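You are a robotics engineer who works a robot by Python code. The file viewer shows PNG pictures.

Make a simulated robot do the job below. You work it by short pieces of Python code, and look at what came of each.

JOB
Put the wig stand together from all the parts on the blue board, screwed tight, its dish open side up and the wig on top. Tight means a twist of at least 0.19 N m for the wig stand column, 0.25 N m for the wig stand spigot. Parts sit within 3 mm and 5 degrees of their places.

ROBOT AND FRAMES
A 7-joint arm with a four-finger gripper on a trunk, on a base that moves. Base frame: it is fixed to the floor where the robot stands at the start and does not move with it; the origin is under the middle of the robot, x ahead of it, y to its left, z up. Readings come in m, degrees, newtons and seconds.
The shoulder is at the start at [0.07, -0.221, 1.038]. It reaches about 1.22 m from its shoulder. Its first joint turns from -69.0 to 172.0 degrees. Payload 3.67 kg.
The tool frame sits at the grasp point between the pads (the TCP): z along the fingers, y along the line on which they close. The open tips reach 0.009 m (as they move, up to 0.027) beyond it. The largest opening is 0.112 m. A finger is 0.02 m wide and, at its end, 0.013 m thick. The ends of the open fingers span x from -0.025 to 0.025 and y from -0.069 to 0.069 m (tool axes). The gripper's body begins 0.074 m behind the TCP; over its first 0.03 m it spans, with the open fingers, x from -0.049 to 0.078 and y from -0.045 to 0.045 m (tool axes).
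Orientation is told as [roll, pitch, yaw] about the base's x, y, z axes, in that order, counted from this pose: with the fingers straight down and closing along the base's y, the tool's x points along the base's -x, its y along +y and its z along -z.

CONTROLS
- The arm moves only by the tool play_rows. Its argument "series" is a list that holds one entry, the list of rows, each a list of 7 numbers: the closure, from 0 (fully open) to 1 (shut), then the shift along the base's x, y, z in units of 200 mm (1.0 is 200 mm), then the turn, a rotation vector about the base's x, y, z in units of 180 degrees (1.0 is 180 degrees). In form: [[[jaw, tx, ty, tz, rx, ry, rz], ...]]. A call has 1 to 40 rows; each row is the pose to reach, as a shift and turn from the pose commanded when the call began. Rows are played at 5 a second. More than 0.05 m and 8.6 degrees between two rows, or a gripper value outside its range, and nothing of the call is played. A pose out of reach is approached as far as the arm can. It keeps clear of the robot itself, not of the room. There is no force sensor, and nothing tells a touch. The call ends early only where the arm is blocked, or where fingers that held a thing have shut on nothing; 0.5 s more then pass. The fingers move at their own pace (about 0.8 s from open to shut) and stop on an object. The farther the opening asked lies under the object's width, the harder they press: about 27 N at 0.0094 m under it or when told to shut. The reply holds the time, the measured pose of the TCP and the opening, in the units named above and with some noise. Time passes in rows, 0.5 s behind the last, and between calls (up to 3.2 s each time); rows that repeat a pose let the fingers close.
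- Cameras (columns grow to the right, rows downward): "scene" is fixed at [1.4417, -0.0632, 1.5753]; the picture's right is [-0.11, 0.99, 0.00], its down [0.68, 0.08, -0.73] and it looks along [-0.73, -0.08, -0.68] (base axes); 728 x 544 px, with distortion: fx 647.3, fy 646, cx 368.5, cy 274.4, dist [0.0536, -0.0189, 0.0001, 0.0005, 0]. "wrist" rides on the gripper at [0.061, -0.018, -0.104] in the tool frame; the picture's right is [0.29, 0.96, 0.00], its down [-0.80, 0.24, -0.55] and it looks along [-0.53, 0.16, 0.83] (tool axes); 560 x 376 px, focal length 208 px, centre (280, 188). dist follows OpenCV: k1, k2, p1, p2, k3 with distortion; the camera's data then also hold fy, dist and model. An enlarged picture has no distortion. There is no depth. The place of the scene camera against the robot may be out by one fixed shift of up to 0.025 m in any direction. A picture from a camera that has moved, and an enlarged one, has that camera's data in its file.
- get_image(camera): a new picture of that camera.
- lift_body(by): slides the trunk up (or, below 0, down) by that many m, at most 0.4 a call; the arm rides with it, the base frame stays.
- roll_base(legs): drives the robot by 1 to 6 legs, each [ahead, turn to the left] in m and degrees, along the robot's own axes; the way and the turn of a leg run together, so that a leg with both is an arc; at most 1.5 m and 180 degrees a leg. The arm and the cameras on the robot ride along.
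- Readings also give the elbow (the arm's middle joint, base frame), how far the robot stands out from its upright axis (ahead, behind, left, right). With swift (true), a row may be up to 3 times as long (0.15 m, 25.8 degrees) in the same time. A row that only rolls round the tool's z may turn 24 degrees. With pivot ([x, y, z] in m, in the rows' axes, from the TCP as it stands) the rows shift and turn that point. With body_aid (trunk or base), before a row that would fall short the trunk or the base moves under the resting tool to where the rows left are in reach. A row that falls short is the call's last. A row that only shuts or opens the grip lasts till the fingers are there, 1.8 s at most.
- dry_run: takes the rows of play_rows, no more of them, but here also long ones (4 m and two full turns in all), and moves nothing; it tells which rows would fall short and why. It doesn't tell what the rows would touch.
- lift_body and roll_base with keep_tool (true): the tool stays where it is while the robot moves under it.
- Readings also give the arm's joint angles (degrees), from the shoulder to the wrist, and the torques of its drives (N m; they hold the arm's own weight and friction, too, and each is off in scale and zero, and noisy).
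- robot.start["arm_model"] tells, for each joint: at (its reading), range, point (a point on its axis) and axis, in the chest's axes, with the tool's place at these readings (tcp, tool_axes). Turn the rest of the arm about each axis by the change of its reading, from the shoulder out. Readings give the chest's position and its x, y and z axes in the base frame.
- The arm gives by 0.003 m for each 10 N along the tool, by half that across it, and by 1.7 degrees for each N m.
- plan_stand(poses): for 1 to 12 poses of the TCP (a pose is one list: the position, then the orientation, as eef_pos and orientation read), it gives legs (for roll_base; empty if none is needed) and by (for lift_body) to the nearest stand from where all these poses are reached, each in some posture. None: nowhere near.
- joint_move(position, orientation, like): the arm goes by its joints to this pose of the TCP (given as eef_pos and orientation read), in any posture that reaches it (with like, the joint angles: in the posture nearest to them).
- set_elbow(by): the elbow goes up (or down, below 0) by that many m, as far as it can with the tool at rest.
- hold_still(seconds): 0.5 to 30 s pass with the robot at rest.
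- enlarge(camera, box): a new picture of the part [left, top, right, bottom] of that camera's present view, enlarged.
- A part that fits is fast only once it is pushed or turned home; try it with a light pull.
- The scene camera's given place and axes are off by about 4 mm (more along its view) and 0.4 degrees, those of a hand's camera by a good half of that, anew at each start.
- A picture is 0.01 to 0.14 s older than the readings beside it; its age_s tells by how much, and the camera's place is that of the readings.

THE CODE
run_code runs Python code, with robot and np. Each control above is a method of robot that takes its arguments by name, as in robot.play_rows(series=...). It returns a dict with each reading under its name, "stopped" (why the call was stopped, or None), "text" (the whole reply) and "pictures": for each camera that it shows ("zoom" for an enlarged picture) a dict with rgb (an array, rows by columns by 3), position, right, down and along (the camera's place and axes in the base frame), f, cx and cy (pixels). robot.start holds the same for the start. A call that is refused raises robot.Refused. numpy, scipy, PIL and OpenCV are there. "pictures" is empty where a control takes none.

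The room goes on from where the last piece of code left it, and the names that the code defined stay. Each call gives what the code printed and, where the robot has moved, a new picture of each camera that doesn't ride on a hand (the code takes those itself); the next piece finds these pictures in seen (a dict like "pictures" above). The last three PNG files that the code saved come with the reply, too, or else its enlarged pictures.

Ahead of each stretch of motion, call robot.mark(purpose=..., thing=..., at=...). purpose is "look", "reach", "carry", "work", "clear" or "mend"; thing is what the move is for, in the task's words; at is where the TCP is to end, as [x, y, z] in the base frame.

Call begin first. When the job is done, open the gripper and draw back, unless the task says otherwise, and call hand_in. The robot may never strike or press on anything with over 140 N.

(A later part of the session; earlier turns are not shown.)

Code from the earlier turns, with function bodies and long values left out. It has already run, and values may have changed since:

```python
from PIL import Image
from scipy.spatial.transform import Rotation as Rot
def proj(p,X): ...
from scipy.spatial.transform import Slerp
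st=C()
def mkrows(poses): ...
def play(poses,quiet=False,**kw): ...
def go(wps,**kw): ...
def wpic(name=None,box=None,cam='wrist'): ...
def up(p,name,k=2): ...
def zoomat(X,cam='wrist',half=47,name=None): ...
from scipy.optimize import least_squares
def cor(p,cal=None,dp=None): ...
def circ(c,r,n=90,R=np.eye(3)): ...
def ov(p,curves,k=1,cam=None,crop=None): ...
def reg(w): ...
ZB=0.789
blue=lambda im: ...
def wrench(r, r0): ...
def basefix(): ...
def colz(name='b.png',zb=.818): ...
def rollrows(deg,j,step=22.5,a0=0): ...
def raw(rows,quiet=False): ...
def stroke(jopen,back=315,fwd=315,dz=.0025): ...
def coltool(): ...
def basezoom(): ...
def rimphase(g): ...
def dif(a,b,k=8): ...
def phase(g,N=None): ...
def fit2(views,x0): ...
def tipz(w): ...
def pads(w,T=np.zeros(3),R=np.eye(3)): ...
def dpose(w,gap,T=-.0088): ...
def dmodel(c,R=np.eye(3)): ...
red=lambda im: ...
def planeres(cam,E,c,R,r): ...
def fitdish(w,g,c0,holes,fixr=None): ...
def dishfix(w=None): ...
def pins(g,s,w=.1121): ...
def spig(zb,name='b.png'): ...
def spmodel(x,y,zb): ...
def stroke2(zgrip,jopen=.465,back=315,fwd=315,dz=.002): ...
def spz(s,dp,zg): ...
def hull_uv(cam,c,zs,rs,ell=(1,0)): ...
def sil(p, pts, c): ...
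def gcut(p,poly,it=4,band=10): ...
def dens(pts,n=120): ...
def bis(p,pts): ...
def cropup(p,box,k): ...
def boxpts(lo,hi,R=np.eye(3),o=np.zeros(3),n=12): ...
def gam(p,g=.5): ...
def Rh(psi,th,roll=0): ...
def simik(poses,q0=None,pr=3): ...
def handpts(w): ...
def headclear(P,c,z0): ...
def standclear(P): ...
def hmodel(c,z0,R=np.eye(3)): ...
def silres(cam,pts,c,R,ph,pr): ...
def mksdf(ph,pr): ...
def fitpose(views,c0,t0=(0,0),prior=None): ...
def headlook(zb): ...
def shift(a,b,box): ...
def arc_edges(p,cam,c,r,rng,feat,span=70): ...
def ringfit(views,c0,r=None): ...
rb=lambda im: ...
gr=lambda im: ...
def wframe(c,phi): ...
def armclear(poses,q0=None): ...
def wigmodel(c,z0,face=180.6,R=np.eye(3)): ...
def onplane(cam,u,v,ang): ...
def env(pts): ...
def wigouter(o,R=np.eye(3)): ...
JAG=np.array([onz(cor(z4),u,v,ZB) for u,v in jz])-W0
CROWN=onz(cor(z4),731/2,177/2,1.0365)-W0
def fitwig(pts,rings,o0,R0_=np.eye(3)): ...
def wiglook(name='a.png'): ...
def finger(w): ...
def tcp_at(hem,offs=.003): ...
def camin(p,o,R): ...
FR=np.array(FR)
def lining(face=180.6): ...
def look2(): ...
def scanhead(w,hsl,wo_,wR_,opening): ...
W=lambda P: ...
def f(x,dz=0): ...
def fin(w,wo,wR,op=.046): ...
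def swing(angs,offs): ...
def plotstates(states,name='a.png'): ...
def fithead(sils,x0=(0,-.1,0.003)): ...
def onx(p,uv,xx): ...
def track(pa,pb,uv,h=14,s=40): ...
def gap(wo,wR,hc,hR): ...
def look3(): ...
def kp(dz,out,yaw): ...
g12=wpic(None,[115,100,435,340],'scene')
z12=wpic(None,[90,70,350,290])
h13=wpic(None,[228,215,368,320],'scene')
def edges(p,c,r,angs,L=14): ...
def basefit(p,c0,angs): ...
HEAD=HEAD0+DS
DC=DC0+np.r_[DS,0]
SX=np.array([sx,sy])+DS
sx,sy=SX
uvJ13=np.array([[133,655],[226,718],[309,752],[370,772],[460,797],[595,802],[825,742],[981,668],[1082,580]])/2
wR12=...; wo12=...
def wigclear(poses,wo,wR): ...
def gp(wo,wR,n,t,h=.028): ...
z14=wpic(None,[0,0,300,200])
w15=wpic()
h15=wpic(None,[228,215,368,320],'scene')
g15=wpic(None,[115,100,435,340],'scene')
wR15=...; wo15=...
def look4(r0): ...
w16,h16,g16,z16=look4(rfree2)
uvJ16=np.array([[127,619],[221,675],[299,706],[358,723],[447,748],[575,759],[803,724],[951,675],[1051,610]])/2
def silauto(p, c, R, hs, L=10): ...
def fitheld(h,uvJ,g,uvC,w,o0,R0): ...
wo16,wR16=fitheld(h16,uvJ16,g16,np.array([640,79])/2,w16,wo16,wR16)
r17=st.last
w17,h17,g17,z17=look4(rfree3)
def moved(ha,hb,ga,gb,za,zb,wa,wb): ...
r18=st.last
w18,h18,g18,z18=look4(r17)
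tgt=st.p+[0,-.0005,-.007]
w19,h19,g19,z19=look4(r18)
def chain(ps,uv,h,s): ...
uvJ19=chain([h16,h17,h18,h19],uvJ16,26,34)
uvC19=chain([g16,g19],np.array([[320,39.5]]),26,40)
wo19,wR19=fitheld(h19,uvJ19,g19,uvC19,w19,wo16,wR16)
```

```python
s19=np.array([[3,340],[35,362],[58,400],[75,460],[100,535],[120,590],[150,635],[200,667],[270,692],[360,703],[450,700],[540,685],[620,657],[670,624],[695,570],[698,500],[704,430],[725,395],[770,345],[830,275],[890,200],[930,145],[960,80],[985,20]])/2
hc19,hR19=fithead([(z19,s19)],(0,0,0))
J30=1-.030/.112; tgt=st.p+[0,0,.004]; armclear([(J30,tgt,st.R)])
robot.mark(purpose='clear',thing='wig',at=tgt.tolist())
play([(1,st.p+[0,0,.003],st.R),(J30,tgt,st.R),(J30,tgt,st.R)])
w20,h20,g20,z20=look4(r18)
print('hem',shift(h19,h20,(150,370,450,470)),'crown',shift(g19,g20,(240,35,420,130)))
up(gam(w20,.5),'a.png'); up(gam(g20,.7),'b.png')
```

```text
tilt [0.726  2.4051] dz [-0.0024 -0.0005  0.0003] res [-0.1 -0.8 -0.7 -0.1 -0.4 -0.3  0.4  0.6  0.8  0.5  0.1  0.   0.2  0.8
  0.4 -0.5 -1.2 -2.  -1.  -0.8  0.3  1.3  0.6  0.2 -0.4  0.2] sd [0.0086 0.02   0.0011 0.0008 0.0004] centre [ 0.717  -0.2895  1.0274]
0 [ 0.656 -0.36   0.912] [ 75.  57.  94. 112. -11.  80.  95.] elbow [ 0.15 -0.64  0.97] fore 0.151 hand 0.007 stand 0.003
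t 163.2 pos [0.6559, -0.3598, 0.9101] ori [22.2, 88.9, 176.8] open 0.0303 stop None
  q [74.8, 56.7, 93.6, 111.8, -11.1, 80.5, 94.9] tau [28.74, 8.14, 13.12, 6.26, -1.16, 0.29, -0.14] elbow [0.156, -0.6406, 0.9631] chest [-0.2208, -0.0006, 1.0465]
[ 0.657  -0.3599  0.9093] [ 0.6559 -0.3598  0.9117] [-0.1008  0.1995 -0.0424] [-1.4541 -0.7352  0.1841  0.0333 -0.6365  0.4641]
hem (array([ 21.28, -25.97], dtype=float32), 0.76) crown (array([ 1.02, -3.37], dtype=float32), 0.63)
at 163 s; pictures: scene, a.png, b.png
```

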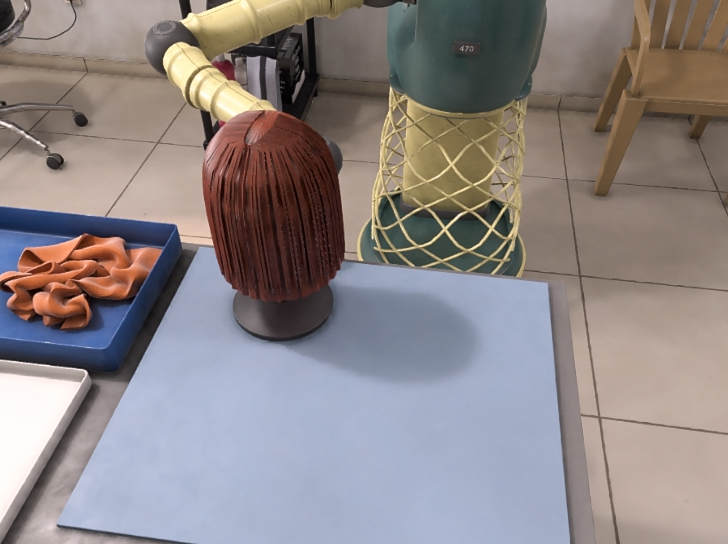

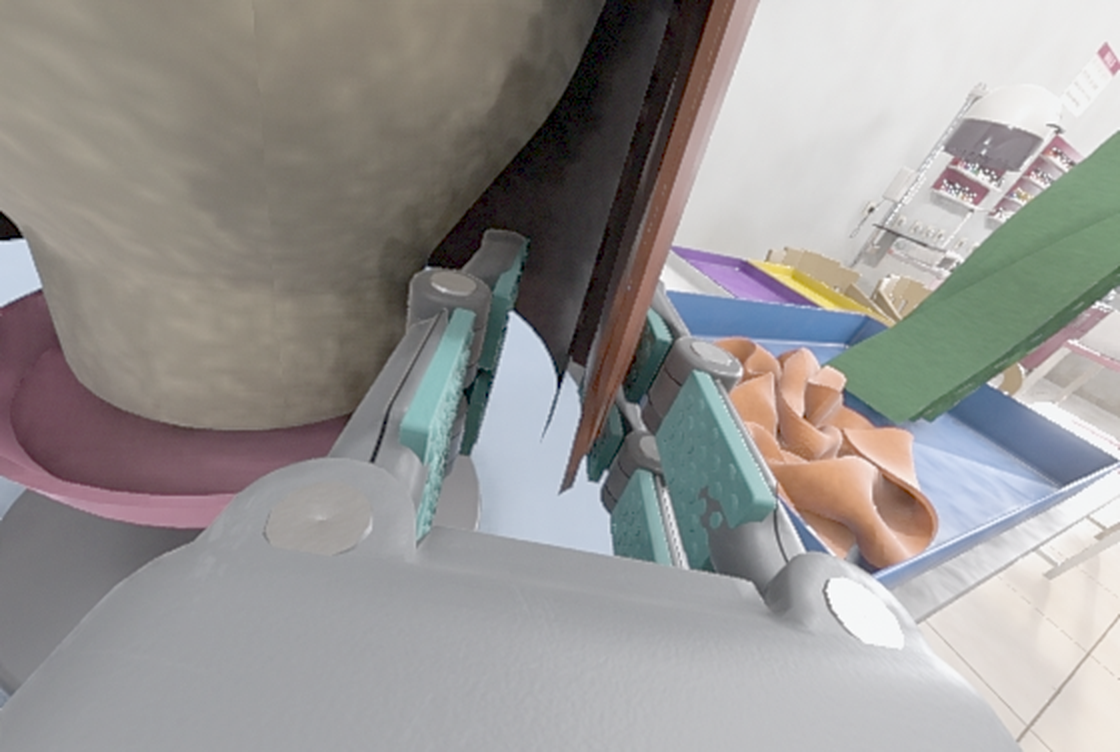

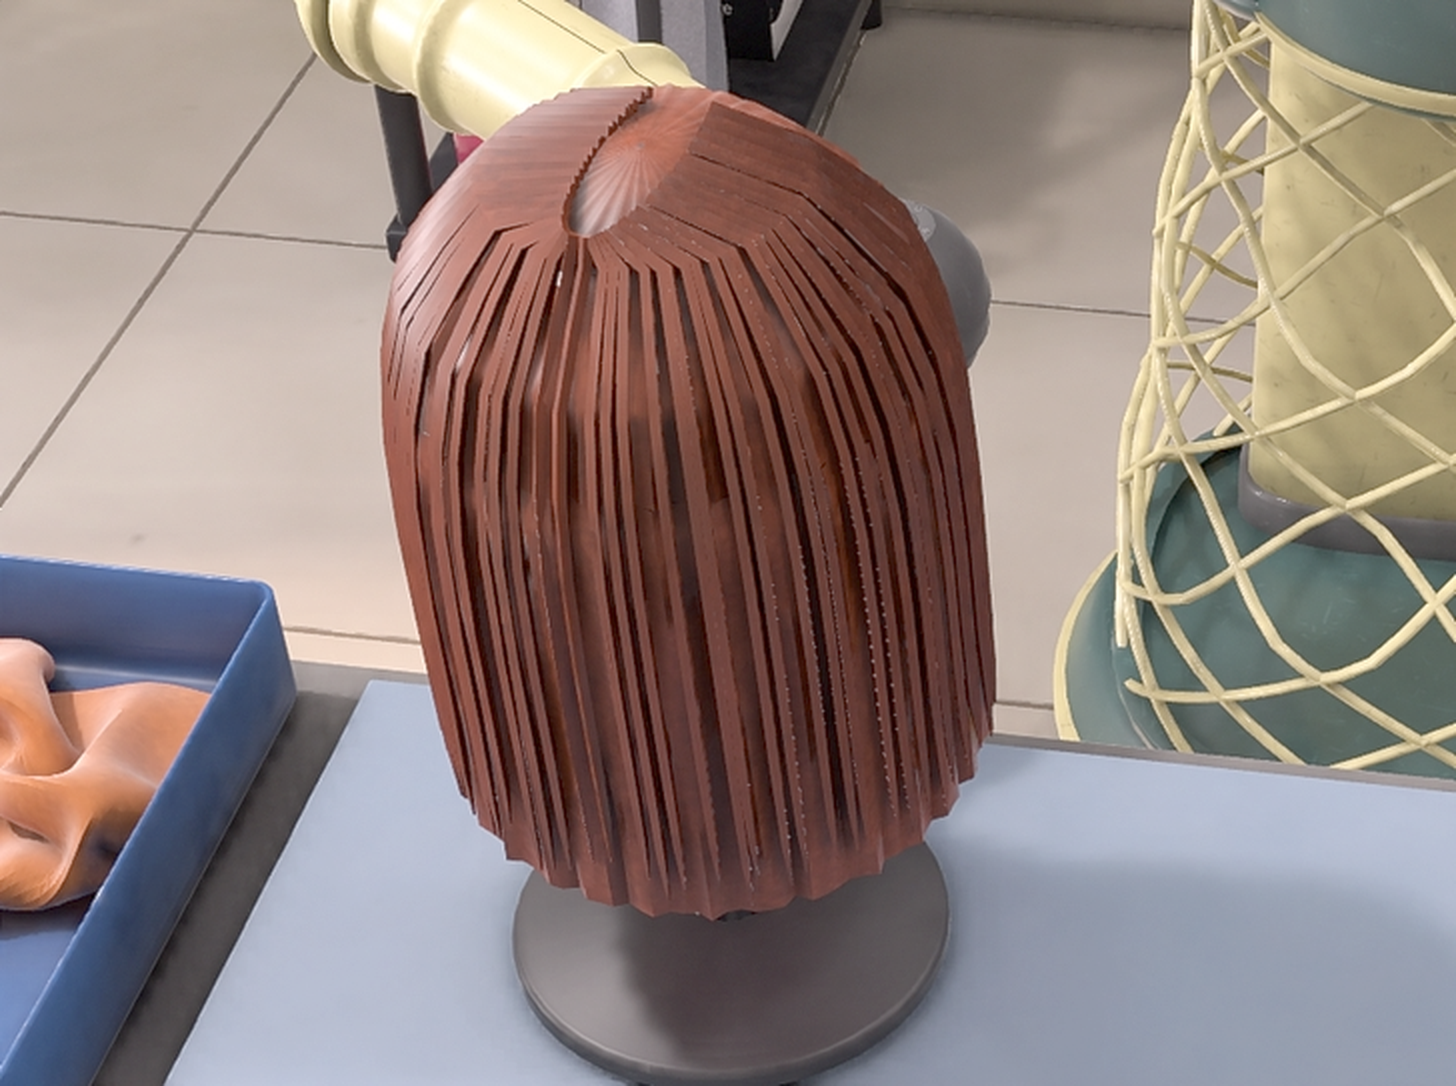

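```python
w21,h21,g21,z21=look4(r18)
print('hem',shift(h20,h21,(150,340,450,470)),'crown',shift(g20,g21,(240,35,420,130)))
h22=wpic(None,[210,215,365,331],'scene'); print(shift(h21,h22,(150,340,450,470)))
up(gam(h21,.7),'a.png'); up(gam(g21,.7),'b.png'); up(gam(w21,.5),'c.png')
```

```text
[ 0.657  -0.3598  0.9093] [ 0.6559 -0.3598  0.9117] [-0.103   0.1995 -0.0406] [-1.4541 -0.7352  0.1841  0.0333 -0.6365  0.4641]
hem (array([3.17, 0.19], dtype=float32), 0.98) crown (array([ 0.01, -0.09], dtype=float32), 1.0)
(array([-0.01, -0.02], dtype=float32), 1.0)
at 164 s; pictures: a.png, b.png, c.png
```

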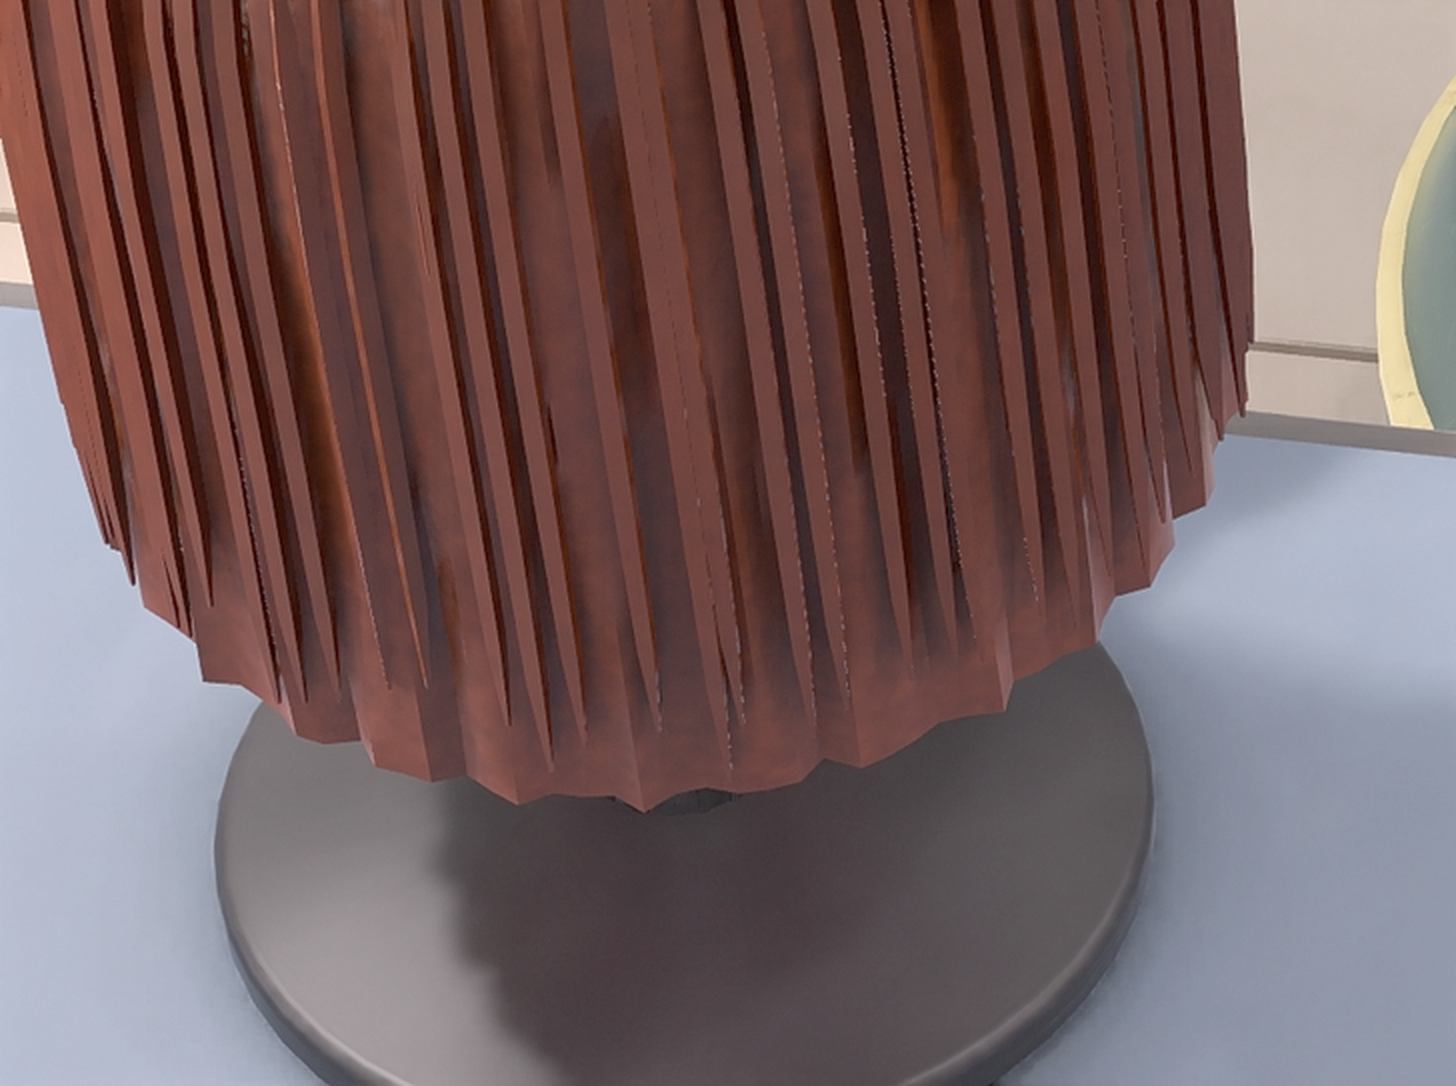

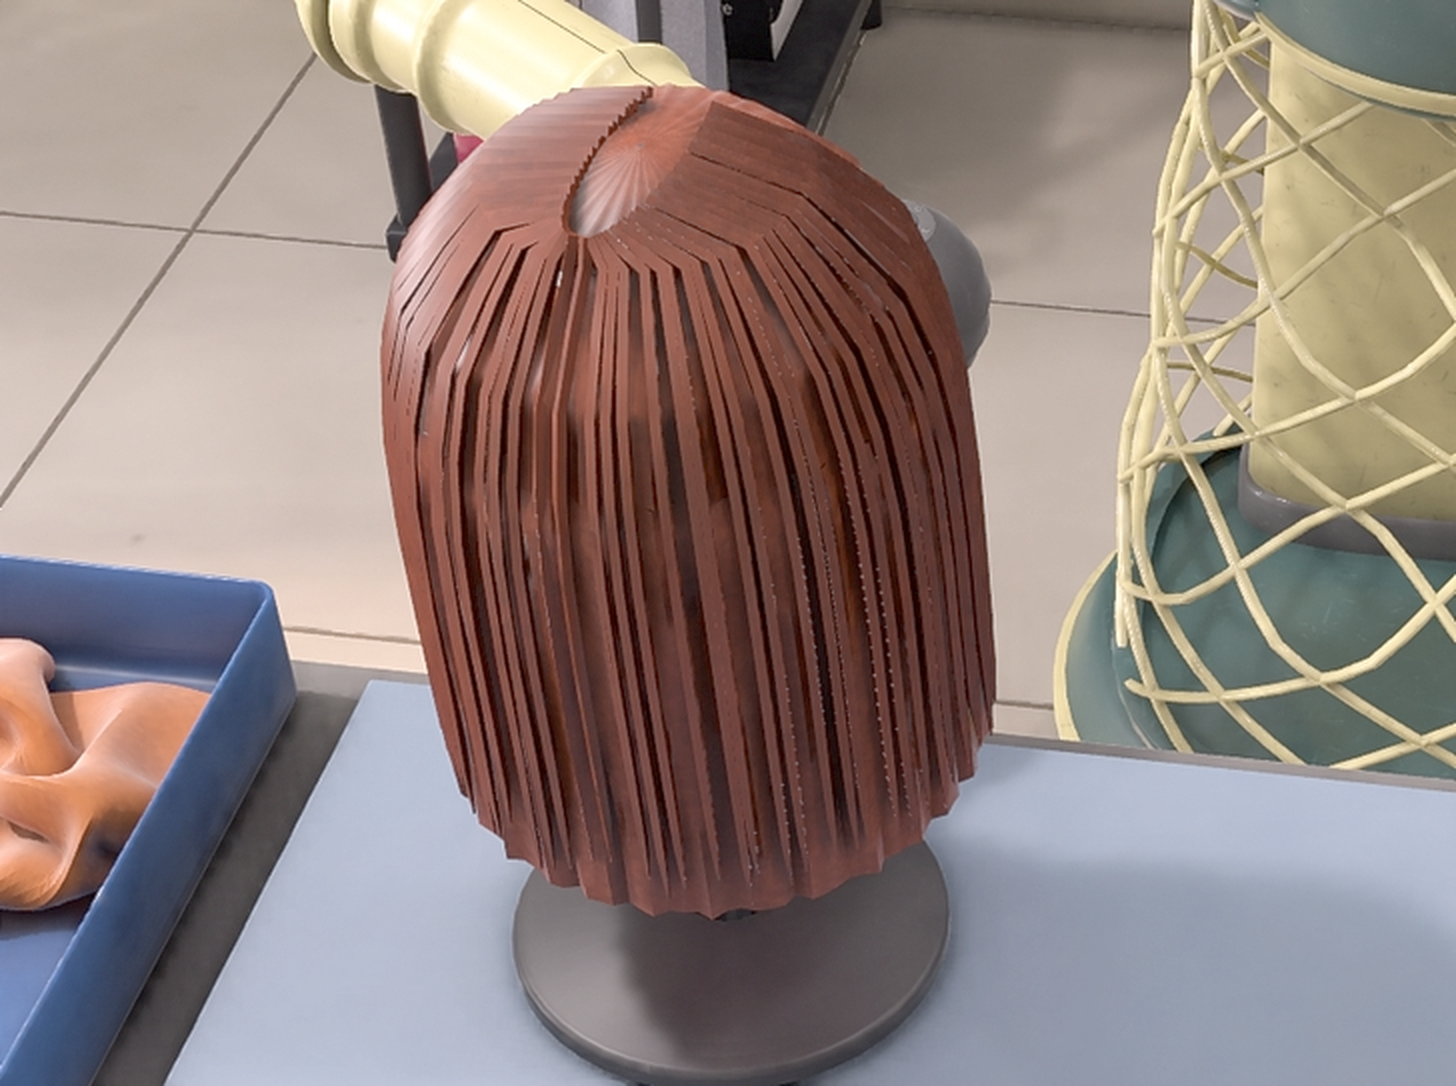

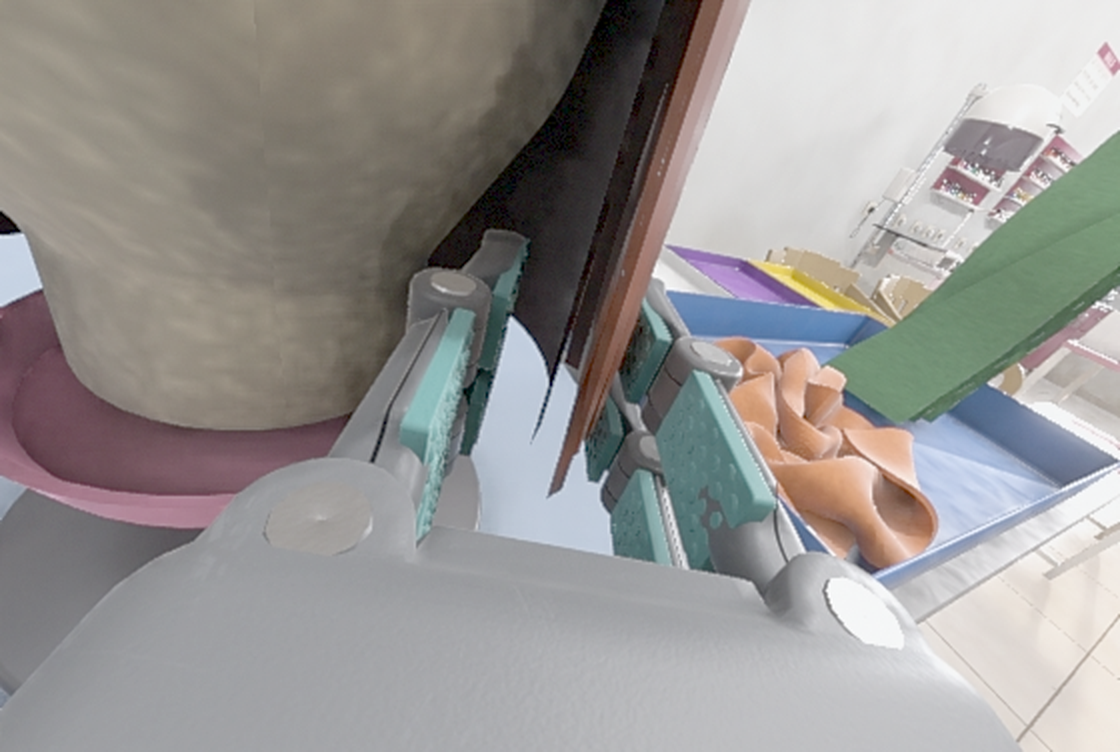

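```python
uvJ19=np.array([[152,726],[245,779],[323,812],[380,828],[466,853],[594,863],[817,827],[966,777],[1059,713]])/2
uvJ21=np.array([[203,682],[298,736],[376,767],[433,782],[518,805],[643,812],[862,768],[1006,711],[1097,641]])/2
uvJ15=np.array([[110,642],[205,710],[285,747],[345,768],[437,796],[570,804],[801,748],[958,680],[1060,594]])/2
S={14:dict(o=wo12,R=wR12,J=(h13,uvJ13),C=(g12,[590,156]),E=(z14,[977,679]),L=(z14,[961,629]),ring=(z14,[[5,425],[60,389],[130,364],[210,347],[300,339],[380,340],[835,424],[870,439],[965,505],[985,540]]),FR=(z12,[[356,138],[432,178]])),
   15:dict(o=wo15,R=wR15,J=(h15,uvJ15),C=(g15,[594,151]),E=(w15,[524,464]),ring=(w15,[[5,220],[35,215],[60,213],[440,257],[465,267],[485,280]])),
   16:dict(o=wo16,R=wR16,J=(h16,uvJ16),C=(g16,[640,79]),E=(w16,[524,464]),ring=(z16,[[772,441],[805,463]])),
   19:dict(o=wo19,R=wR19,J=(h19,uvJ19),C=(g19,[643,145]),E=(w19,[524,464]),ring=(z19,[[3,361],[25,357],[715,411],[760,433],[803,462]])),
   21:dict(o=wo19,R=wR19,J=(h21,uvJ21),C=(g21,[641,146]),E=(w21,[548,496]),L=(w21,[531,443]),ring=(w21,[[2,235],[20,233],[510,317],[530,337],[545,362]]))}
def ba(S):
    ks=list(S); n=len(ks)
    def un(x): return [(x[6*i:6*i+3],Rot.from_rotvec(x[6*i+3:6*i+6]).as_matrix()@S[k]['R']) for i,k in enumerate(ks)],x[6*n:6*n+27].reshape(9,3),x[-6:-3],x[-3:]
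    def f(x):
        Ps,J,E,L=un(x); r=[((J-JAG)*1000).ravel()]
        for (o,R),k in zip(Ps,ks):
            s=S[k]; r.append((proj(cor(s['J'][0]),o+J@R.T)-s['J'][1]).ravel())
            for key,P in(('C',CROWN),('E',E),('L',L),('FR',FR)):
                if key in s:
                    uv=np.atleast_2d(s[key][1])/2; r.append((proj(cor(s[key][0]),o+np.atleast_2d(P)[:len(uv)]@R.T)-uv).ravel()*(1 if key=='C' else .6))
            if 'ring' in s: r.append(planeres(cor(s['ring'][0]),np.array(s['ring'][1])/2,o,R,.0875)*.4)
        return np.concatenate(r)
    x0=np.r_[np.concatenate([np.r_[S[k]['o'],0,0,0] for k in ks]),JAG.ravel(),-.052,-.08,0,-.044,-.076,0]
    s=least_squares(f,x0,x_scale=1e-3,loss='soft_l1'); Ps,J,E,L=un(s.x); sd=np.sqrt(np.diag(np.linalg.inv(s.jac.T@s.jac)))
    print('res',np.abs(s.fun).mean(),'E',E,'L',L)
    for i,((o,R),k) in enumerate(zip(Ps,ks)): print(k,'hem',o,'off',o[:2]-SX,'crown',o+R@CROWN-np.r_[SX,0],'tilt %.2f dir %.0f yaw %.1f'%(np.degrees(np.arccos(R[2,2])),np.degrees(np.arctan2(R[1,2],R[0,2])),Rot.from_matrix(R).as_euler('ZYX',degrees=True)[0]),'sd',np.degrees(sd[6*i+3:6*i+5]).round(2))
    return dict(zip(ks,Ps))
PS=ba(S)
up(gam(z21,.45),'a.png')
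```

```text
res 0.33609940678280775 E [-0.0636 -0.0724 -0.0013] L [-0.0449 -0.0721 -0.0013]
14 hem [ 0.6761 -0.2789  0.91  ] off [-0.0365  0.0096] crown [ 0.039  -0.0132  1.1446] tilt 18.58 dir -17 yaw -13.3 sd [0.15 0.2 ]
15 hem [ 0.6748 -0.2809  0.9077] off [-0.0379  0.0076] crown [ 0.0351 -0.0125  1.1434] tilt 17.81 dir -16 yaw -14.6 sd [0.14 0.26]
16 hem [ 0.7133 -0.2897  0.9124] off [ 0.0007 -0.0011] crown [-0.0022  0.0012  1.1599] tilt 0.83 dir 146 yaw -11.6 sd [0.19 0.52]
19 hem [ 0.715  -0.2884  0.8909] off [0.0023 0.0001] crown [0.0001 0.0008 1.1384] tilt 0.54 dir 170 yaw -11.6 sd [0.19 0.52]
21 hem [ 0.6975 -0.2869  0.8921] off [-0.0152  0.0016] crown [0.0015 0.0001 1.1391] tilt 3.88 dir -6 yaw -10.4 sd [0.16 0.41]
at 164 s; pictures: a.png
```

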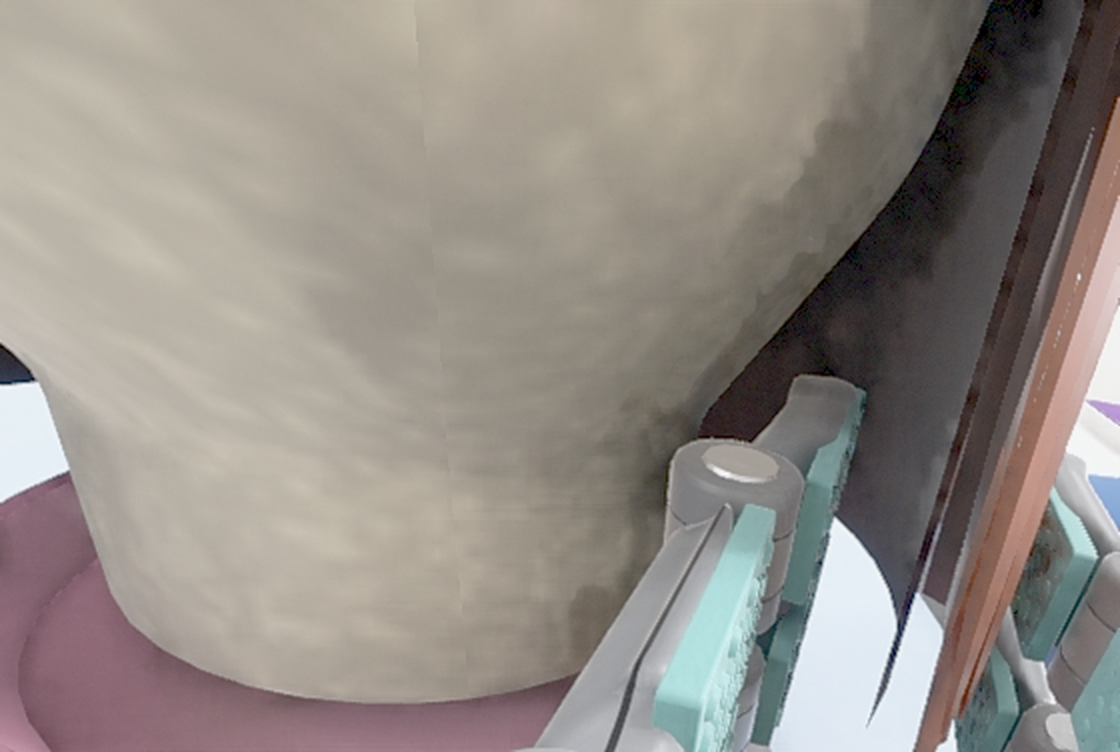

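```python
wo21,wR21=PS[21]; zt2=st.R[:,2]; yt2=st.R[:,1]; p0=st.p.copy(); R0_=st.R.copy()
RE=Rh(-12,0); pe=np.array([.485,-.335,.975]); sl=Slerp([0,1],Rot.from_matrix([R0_,RE]))
J=lambda w:1-w/.112
poses=[(J(.036),p0-zt2*.004+yt2*.004+[0,0,.001],R0_),(J(.042),p0-zt2*.016+yt2*.008+[0,0,.003],R0_),(J(.046),p0-zt2*.036+yt2*.008+[0,0,.005],R0_),(J(.055),p0-zt2*.063+yt2*.009+[0,0,.009],R0_)]
pl=poses[-1][1]
for a,w_ in[(.25,.075),(.52,.1),(.76,.112),(.93,.112),(1,.112)]: poses.append((J(w_),pl+(pe-pl)*a,sl(a).as_matrix()))
armclear(poses); print(wigclear(poses,wo21,wR21)); print(robot.dry_run(series=[mkrows(poses)])['text'])
```

```text
0 [ 0.651 -0.362  0.913] [ 75.  57.  94. 113. -11.  81.  95.] elbow [ 0.15 -0.64  0.97] fore 0.155 hand 0.007 stand 0.005
1 [ 0.638 -0.36   0.915] [ 75.  58.  94. 114. -11.  82.  95.] elbow [ 0.14 -0.64  0.97] fore 0.167 hand 0.008 stand 0.007
2 [ 0.62  -0.352  0.917] [ 75.  59.  94. 117. -11.  84.  95.] elbow [ 0.14 -0.65  0.97] fore 0.184 hand 0.010 stand 0.010
3 [ 0.595 -0.341  0.922] [ 74.  59.  94. 121. -11.  87.  94.] elbow [ 0.14 -0.65  0.97] fore 0.208 hand 0.020 stand 0.021
4 [ 0.568 -0.34   0.935] [ 75.  63.  94. 125. -11.  85.  94.] elbow [ 0.11 -0.67  0.98] fore 0.236 hand 0.038 stand 0.048
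5 [ 0.538 -0.338  0.949] [ 75.  66.  94. 130. -11.  82.  93.] elbow [ 0.09 -0.68  0.99] fore 0.266 hand 0.067 stand 0.085
6 [ 0.511 -0.336  0.962] [ 76.  69.  94. 134. -10.  80.  93.] elbow [ 0.06 -0.7   1.  ] fore 0.293 hand 0.097 stand 0.121
7 [ 0.493 -0.335  0.971] [ 76.  72.  94. 137. -10.  78.  93.] elbow [ 0.04 -0.7   1.  ] fore 0.313 hand 0.117 stand 0.145
8 [ 0.485 -0.335  0.975] [ 76.  73.  94. 138. -10.  77.  93.] elbow [ 0.03 -0.71  1.  ] fore 0.321 hand 0.125 stand 0.154
[np.float64(0.0032), np.float64(0.009), np.float64(0.0113), np.float64(0.0263), np.float64(0.0566), np.float64(0.0954), np.float64(0.1173), np.float64(0.1268), np.float64(0.1318)]
every row is in reach
at 164 s; pictures: scene
```

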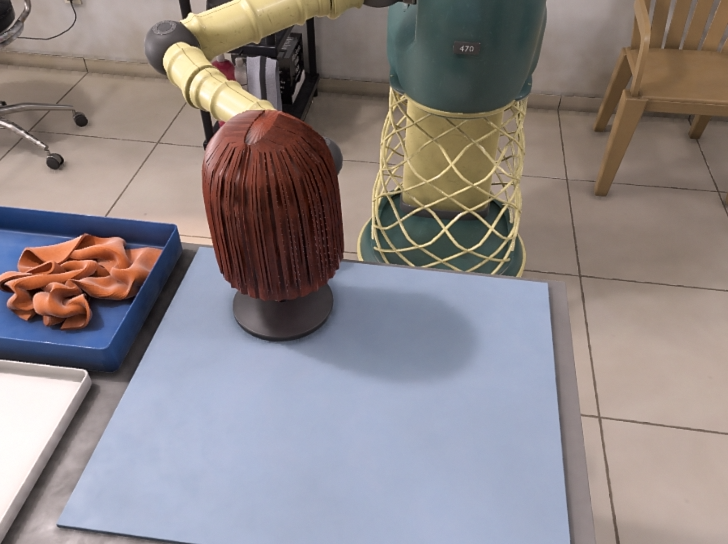

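```python
robot.mark(purpose='clear',thing='wig',at=pe.tolist())
play(poses)
w23,h23,g23,z23=look4(r18)
print('hem',shift(h21,h23,(150,340,450,470)),'crown',shift(g21,g23,(240,35,420,130)))
up(gam(w23,.6),'a.png')
z23=zoomat([sx,sy,.975],'wrist',175); up(gam(z23,.6),'b.png')
n23=zoomat([sx,sy,.90],'wrist',85); up(gam(n23,.55),'c.png')
```

```text
t 166.7 pos [0.4847, -0.3354, 0.9734] ori [8.7, 89.5, 176.6] open 0.1121 stop None
  q [77.1, 72.6, 93.6, 137.8, -9.4, 77.4, 92.9] tau [19.5, 7.74, 11.73, 4.53, -1.29, 0.08, -0.02] elbow [0.0318, -0.7053, 1.0074] chest [-0.2208, -0.0007, 1.046]
[ 0.485  -0.3352  0.971 ] [ 0.485 -0.335  0.975] [-0.041   0.3988 -0.2253] [-3.5781 -0.4777 12.443   0.6301  2.1869  0.2181]
hem (array([-6.21,  2.35], dtype=float32), 0.97) crown (array([-0.23,  1.05], dtype=float32), 0.46)
at 167 s; pictures: scene, a.png, b.png, c.png
```

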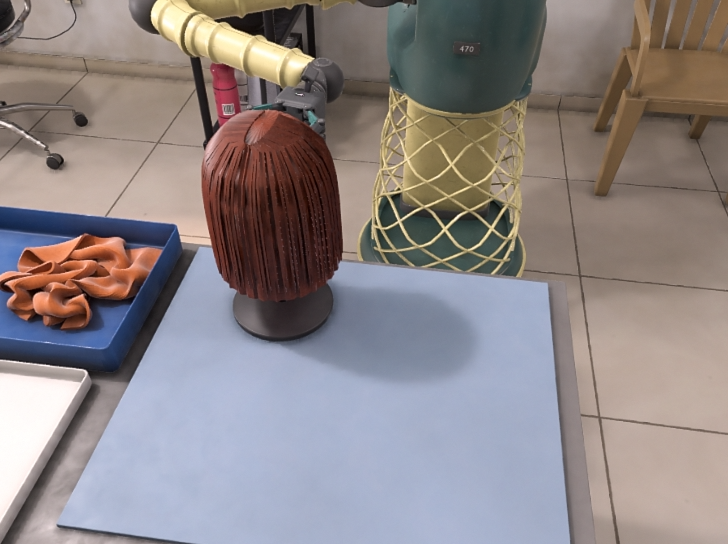

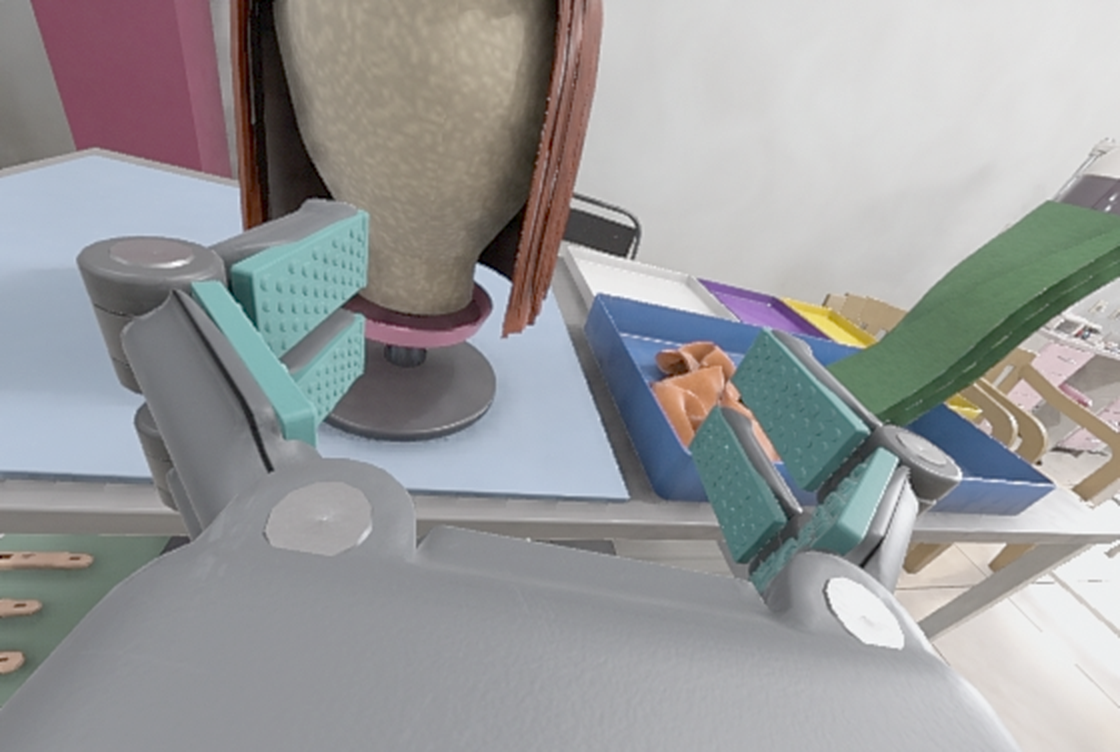

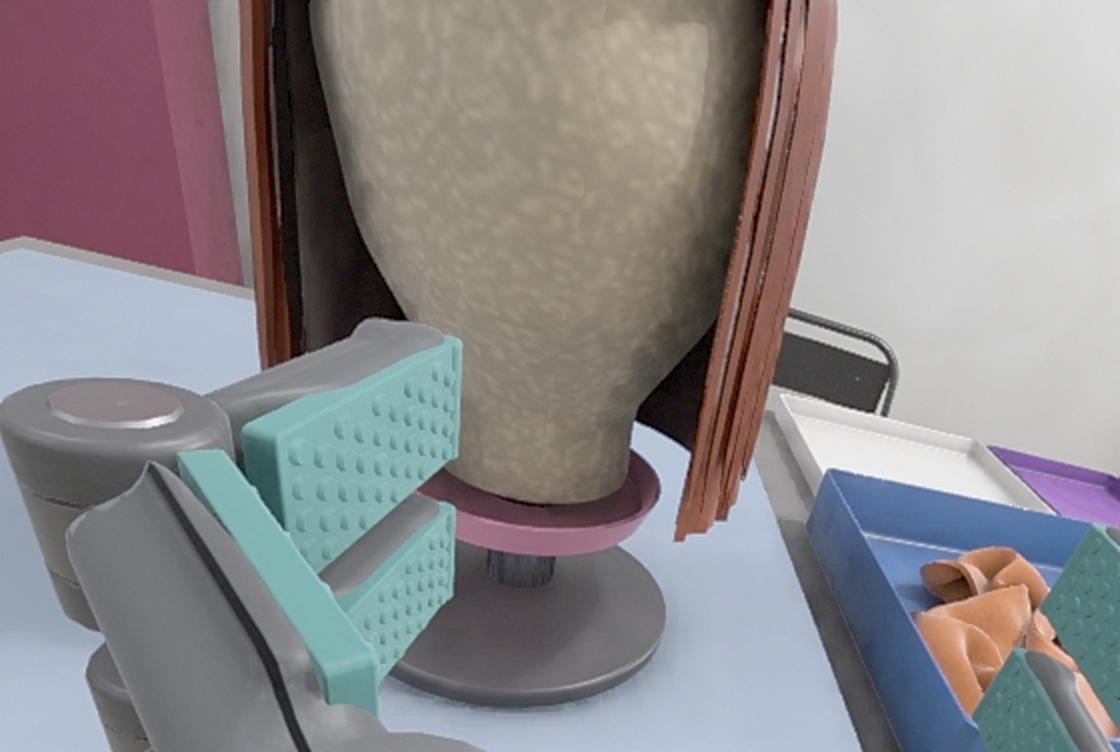

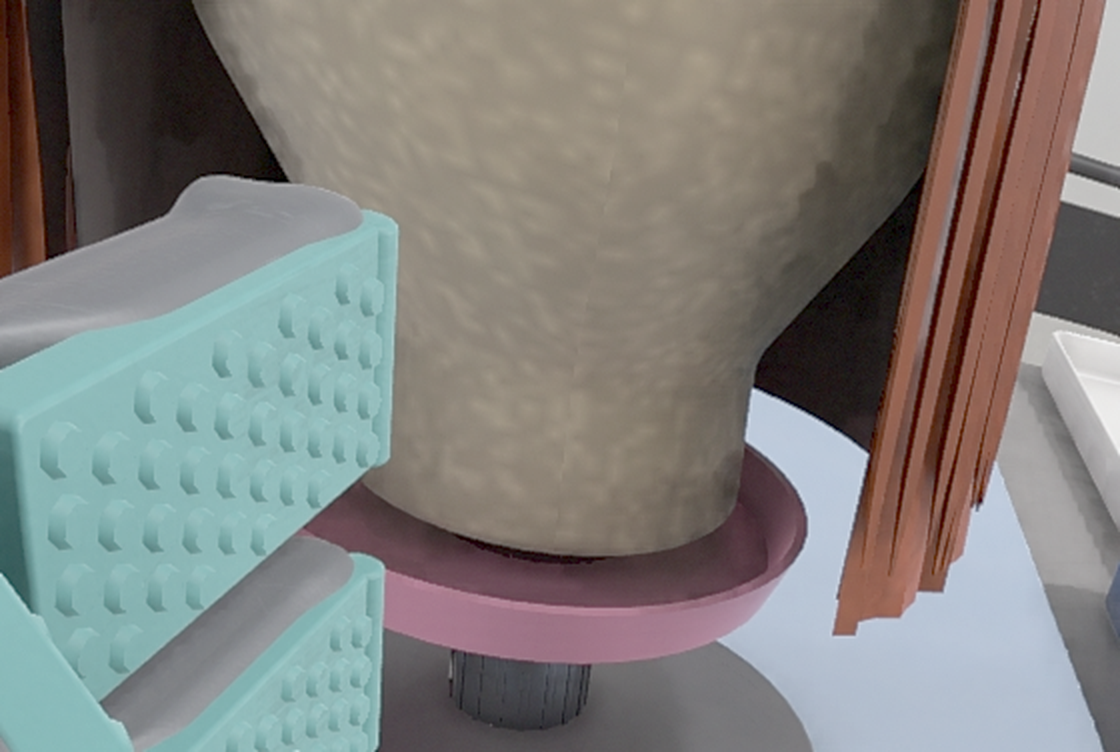

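```python
w24,h24,g24,z24=look4(r18)
print('hem',shift(h23,h24,(150,340,450,470)),'crown',shift(g23,g24,(260,60,400,150)))
s23=np.array([[311,15],[318,60],[330,115],[343,175],[358,230],[380,275],[403,312]])/2
t23=np.array([[200,20],[240,95],[280,165],[375,495],[420,520],[480,542],[550,554],[620,555],[680,546],[720,526],[740,480],[747,420],[755,370],[780,330],[830,280],[880,225],[915,185]])/2
hc23,hR23=fithead([(z23,s23),(n23,t23)],(0,0,0))
s21=np.array([[3,344],[30,372],[48,400],[68,470],[90,540],[108,585],[135,628],[200,669],[270,692],[360,703],[450,701],[540,686],[715,403],[770,341],[830,273],[890,200],[930,140],[960,75],[985,15]])/2
hcb,hRb=fithead([(z23,s23),(n23,t23),(z21,s21)],(0,0,0))
n24=zoomat([sx,sy,.90],'wrist',85)
Image.fromarray(ov(gam(n24,.55),[circ([*HEAD,.882],.0455,90),circ(DC,.066,120),circ([sx,sy,ZB+.008],.085,120)],2)).save('c.png')
up(gam(h24,.7),'a.png'); c24=zoomat([sx,sy,1.139],'scene',60); Image.fromarray(ov(gam(c24,.7),[circ([sx,sy,1.139],.003,16)],2)).save('b.png')
```

```text
[ 0.485  -0.3352  0.971 ] [ 0.485 -0.335  0.975] [-0.041   0.3988 -0.2253] [-3.5781 -0.4777 12.443   0.6301  2.1869  0.2181]
hem (array([-0.01,  0.  ], dtype=float32), 1.0) crown (array([ 0.01, -0.01], dtype=float32), 1.0)
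tilt [-0.0008  1.0997] dz [-0.0034 -0.0001  0.0001] res [ 0.6 -0.3 -0.9  0.2  1.3  0.4 -0.6  0.3 -0.8 -0.9  0.   0.   0.4  0.1
 -0.1  0.2  0.7  0.5 -0.1 -0.5 -1.9 -0.5 -0.2  1.4 -0.1  0. ] sd [0.0066 0.0181 0.0009 0.0014 0.0005] centre [ 0.7144 -0.288   1.0265]
tilt [0.0489 1.2833] dz [-0.0034 -0.      0.0002] res [ 0.8 -0.1 -0.8  0.3  1.4  0.5 -0.4  0.4 -0.7 -0.8  0.2  0.2  0.6  0.4
  0.1  0.4  0.9  0.7  0.1 -0.3 -1.8 -0.3  0.   1.6 -1.3 -0.9 -0.7  0.2
  0.3  0.3  0.4  0.2  0.2 -0.  -0.1  0.  -2.  -0.9 -0.8  0.5  1.   0.3
 -0.2 -0.   0.1] sd [0.0039 0.009  0.0006 0.0007 0.0003] centre [ 0.7149 -0.288   1.0266]
at 167 s; pictures: c.png, a.png, b.png
```

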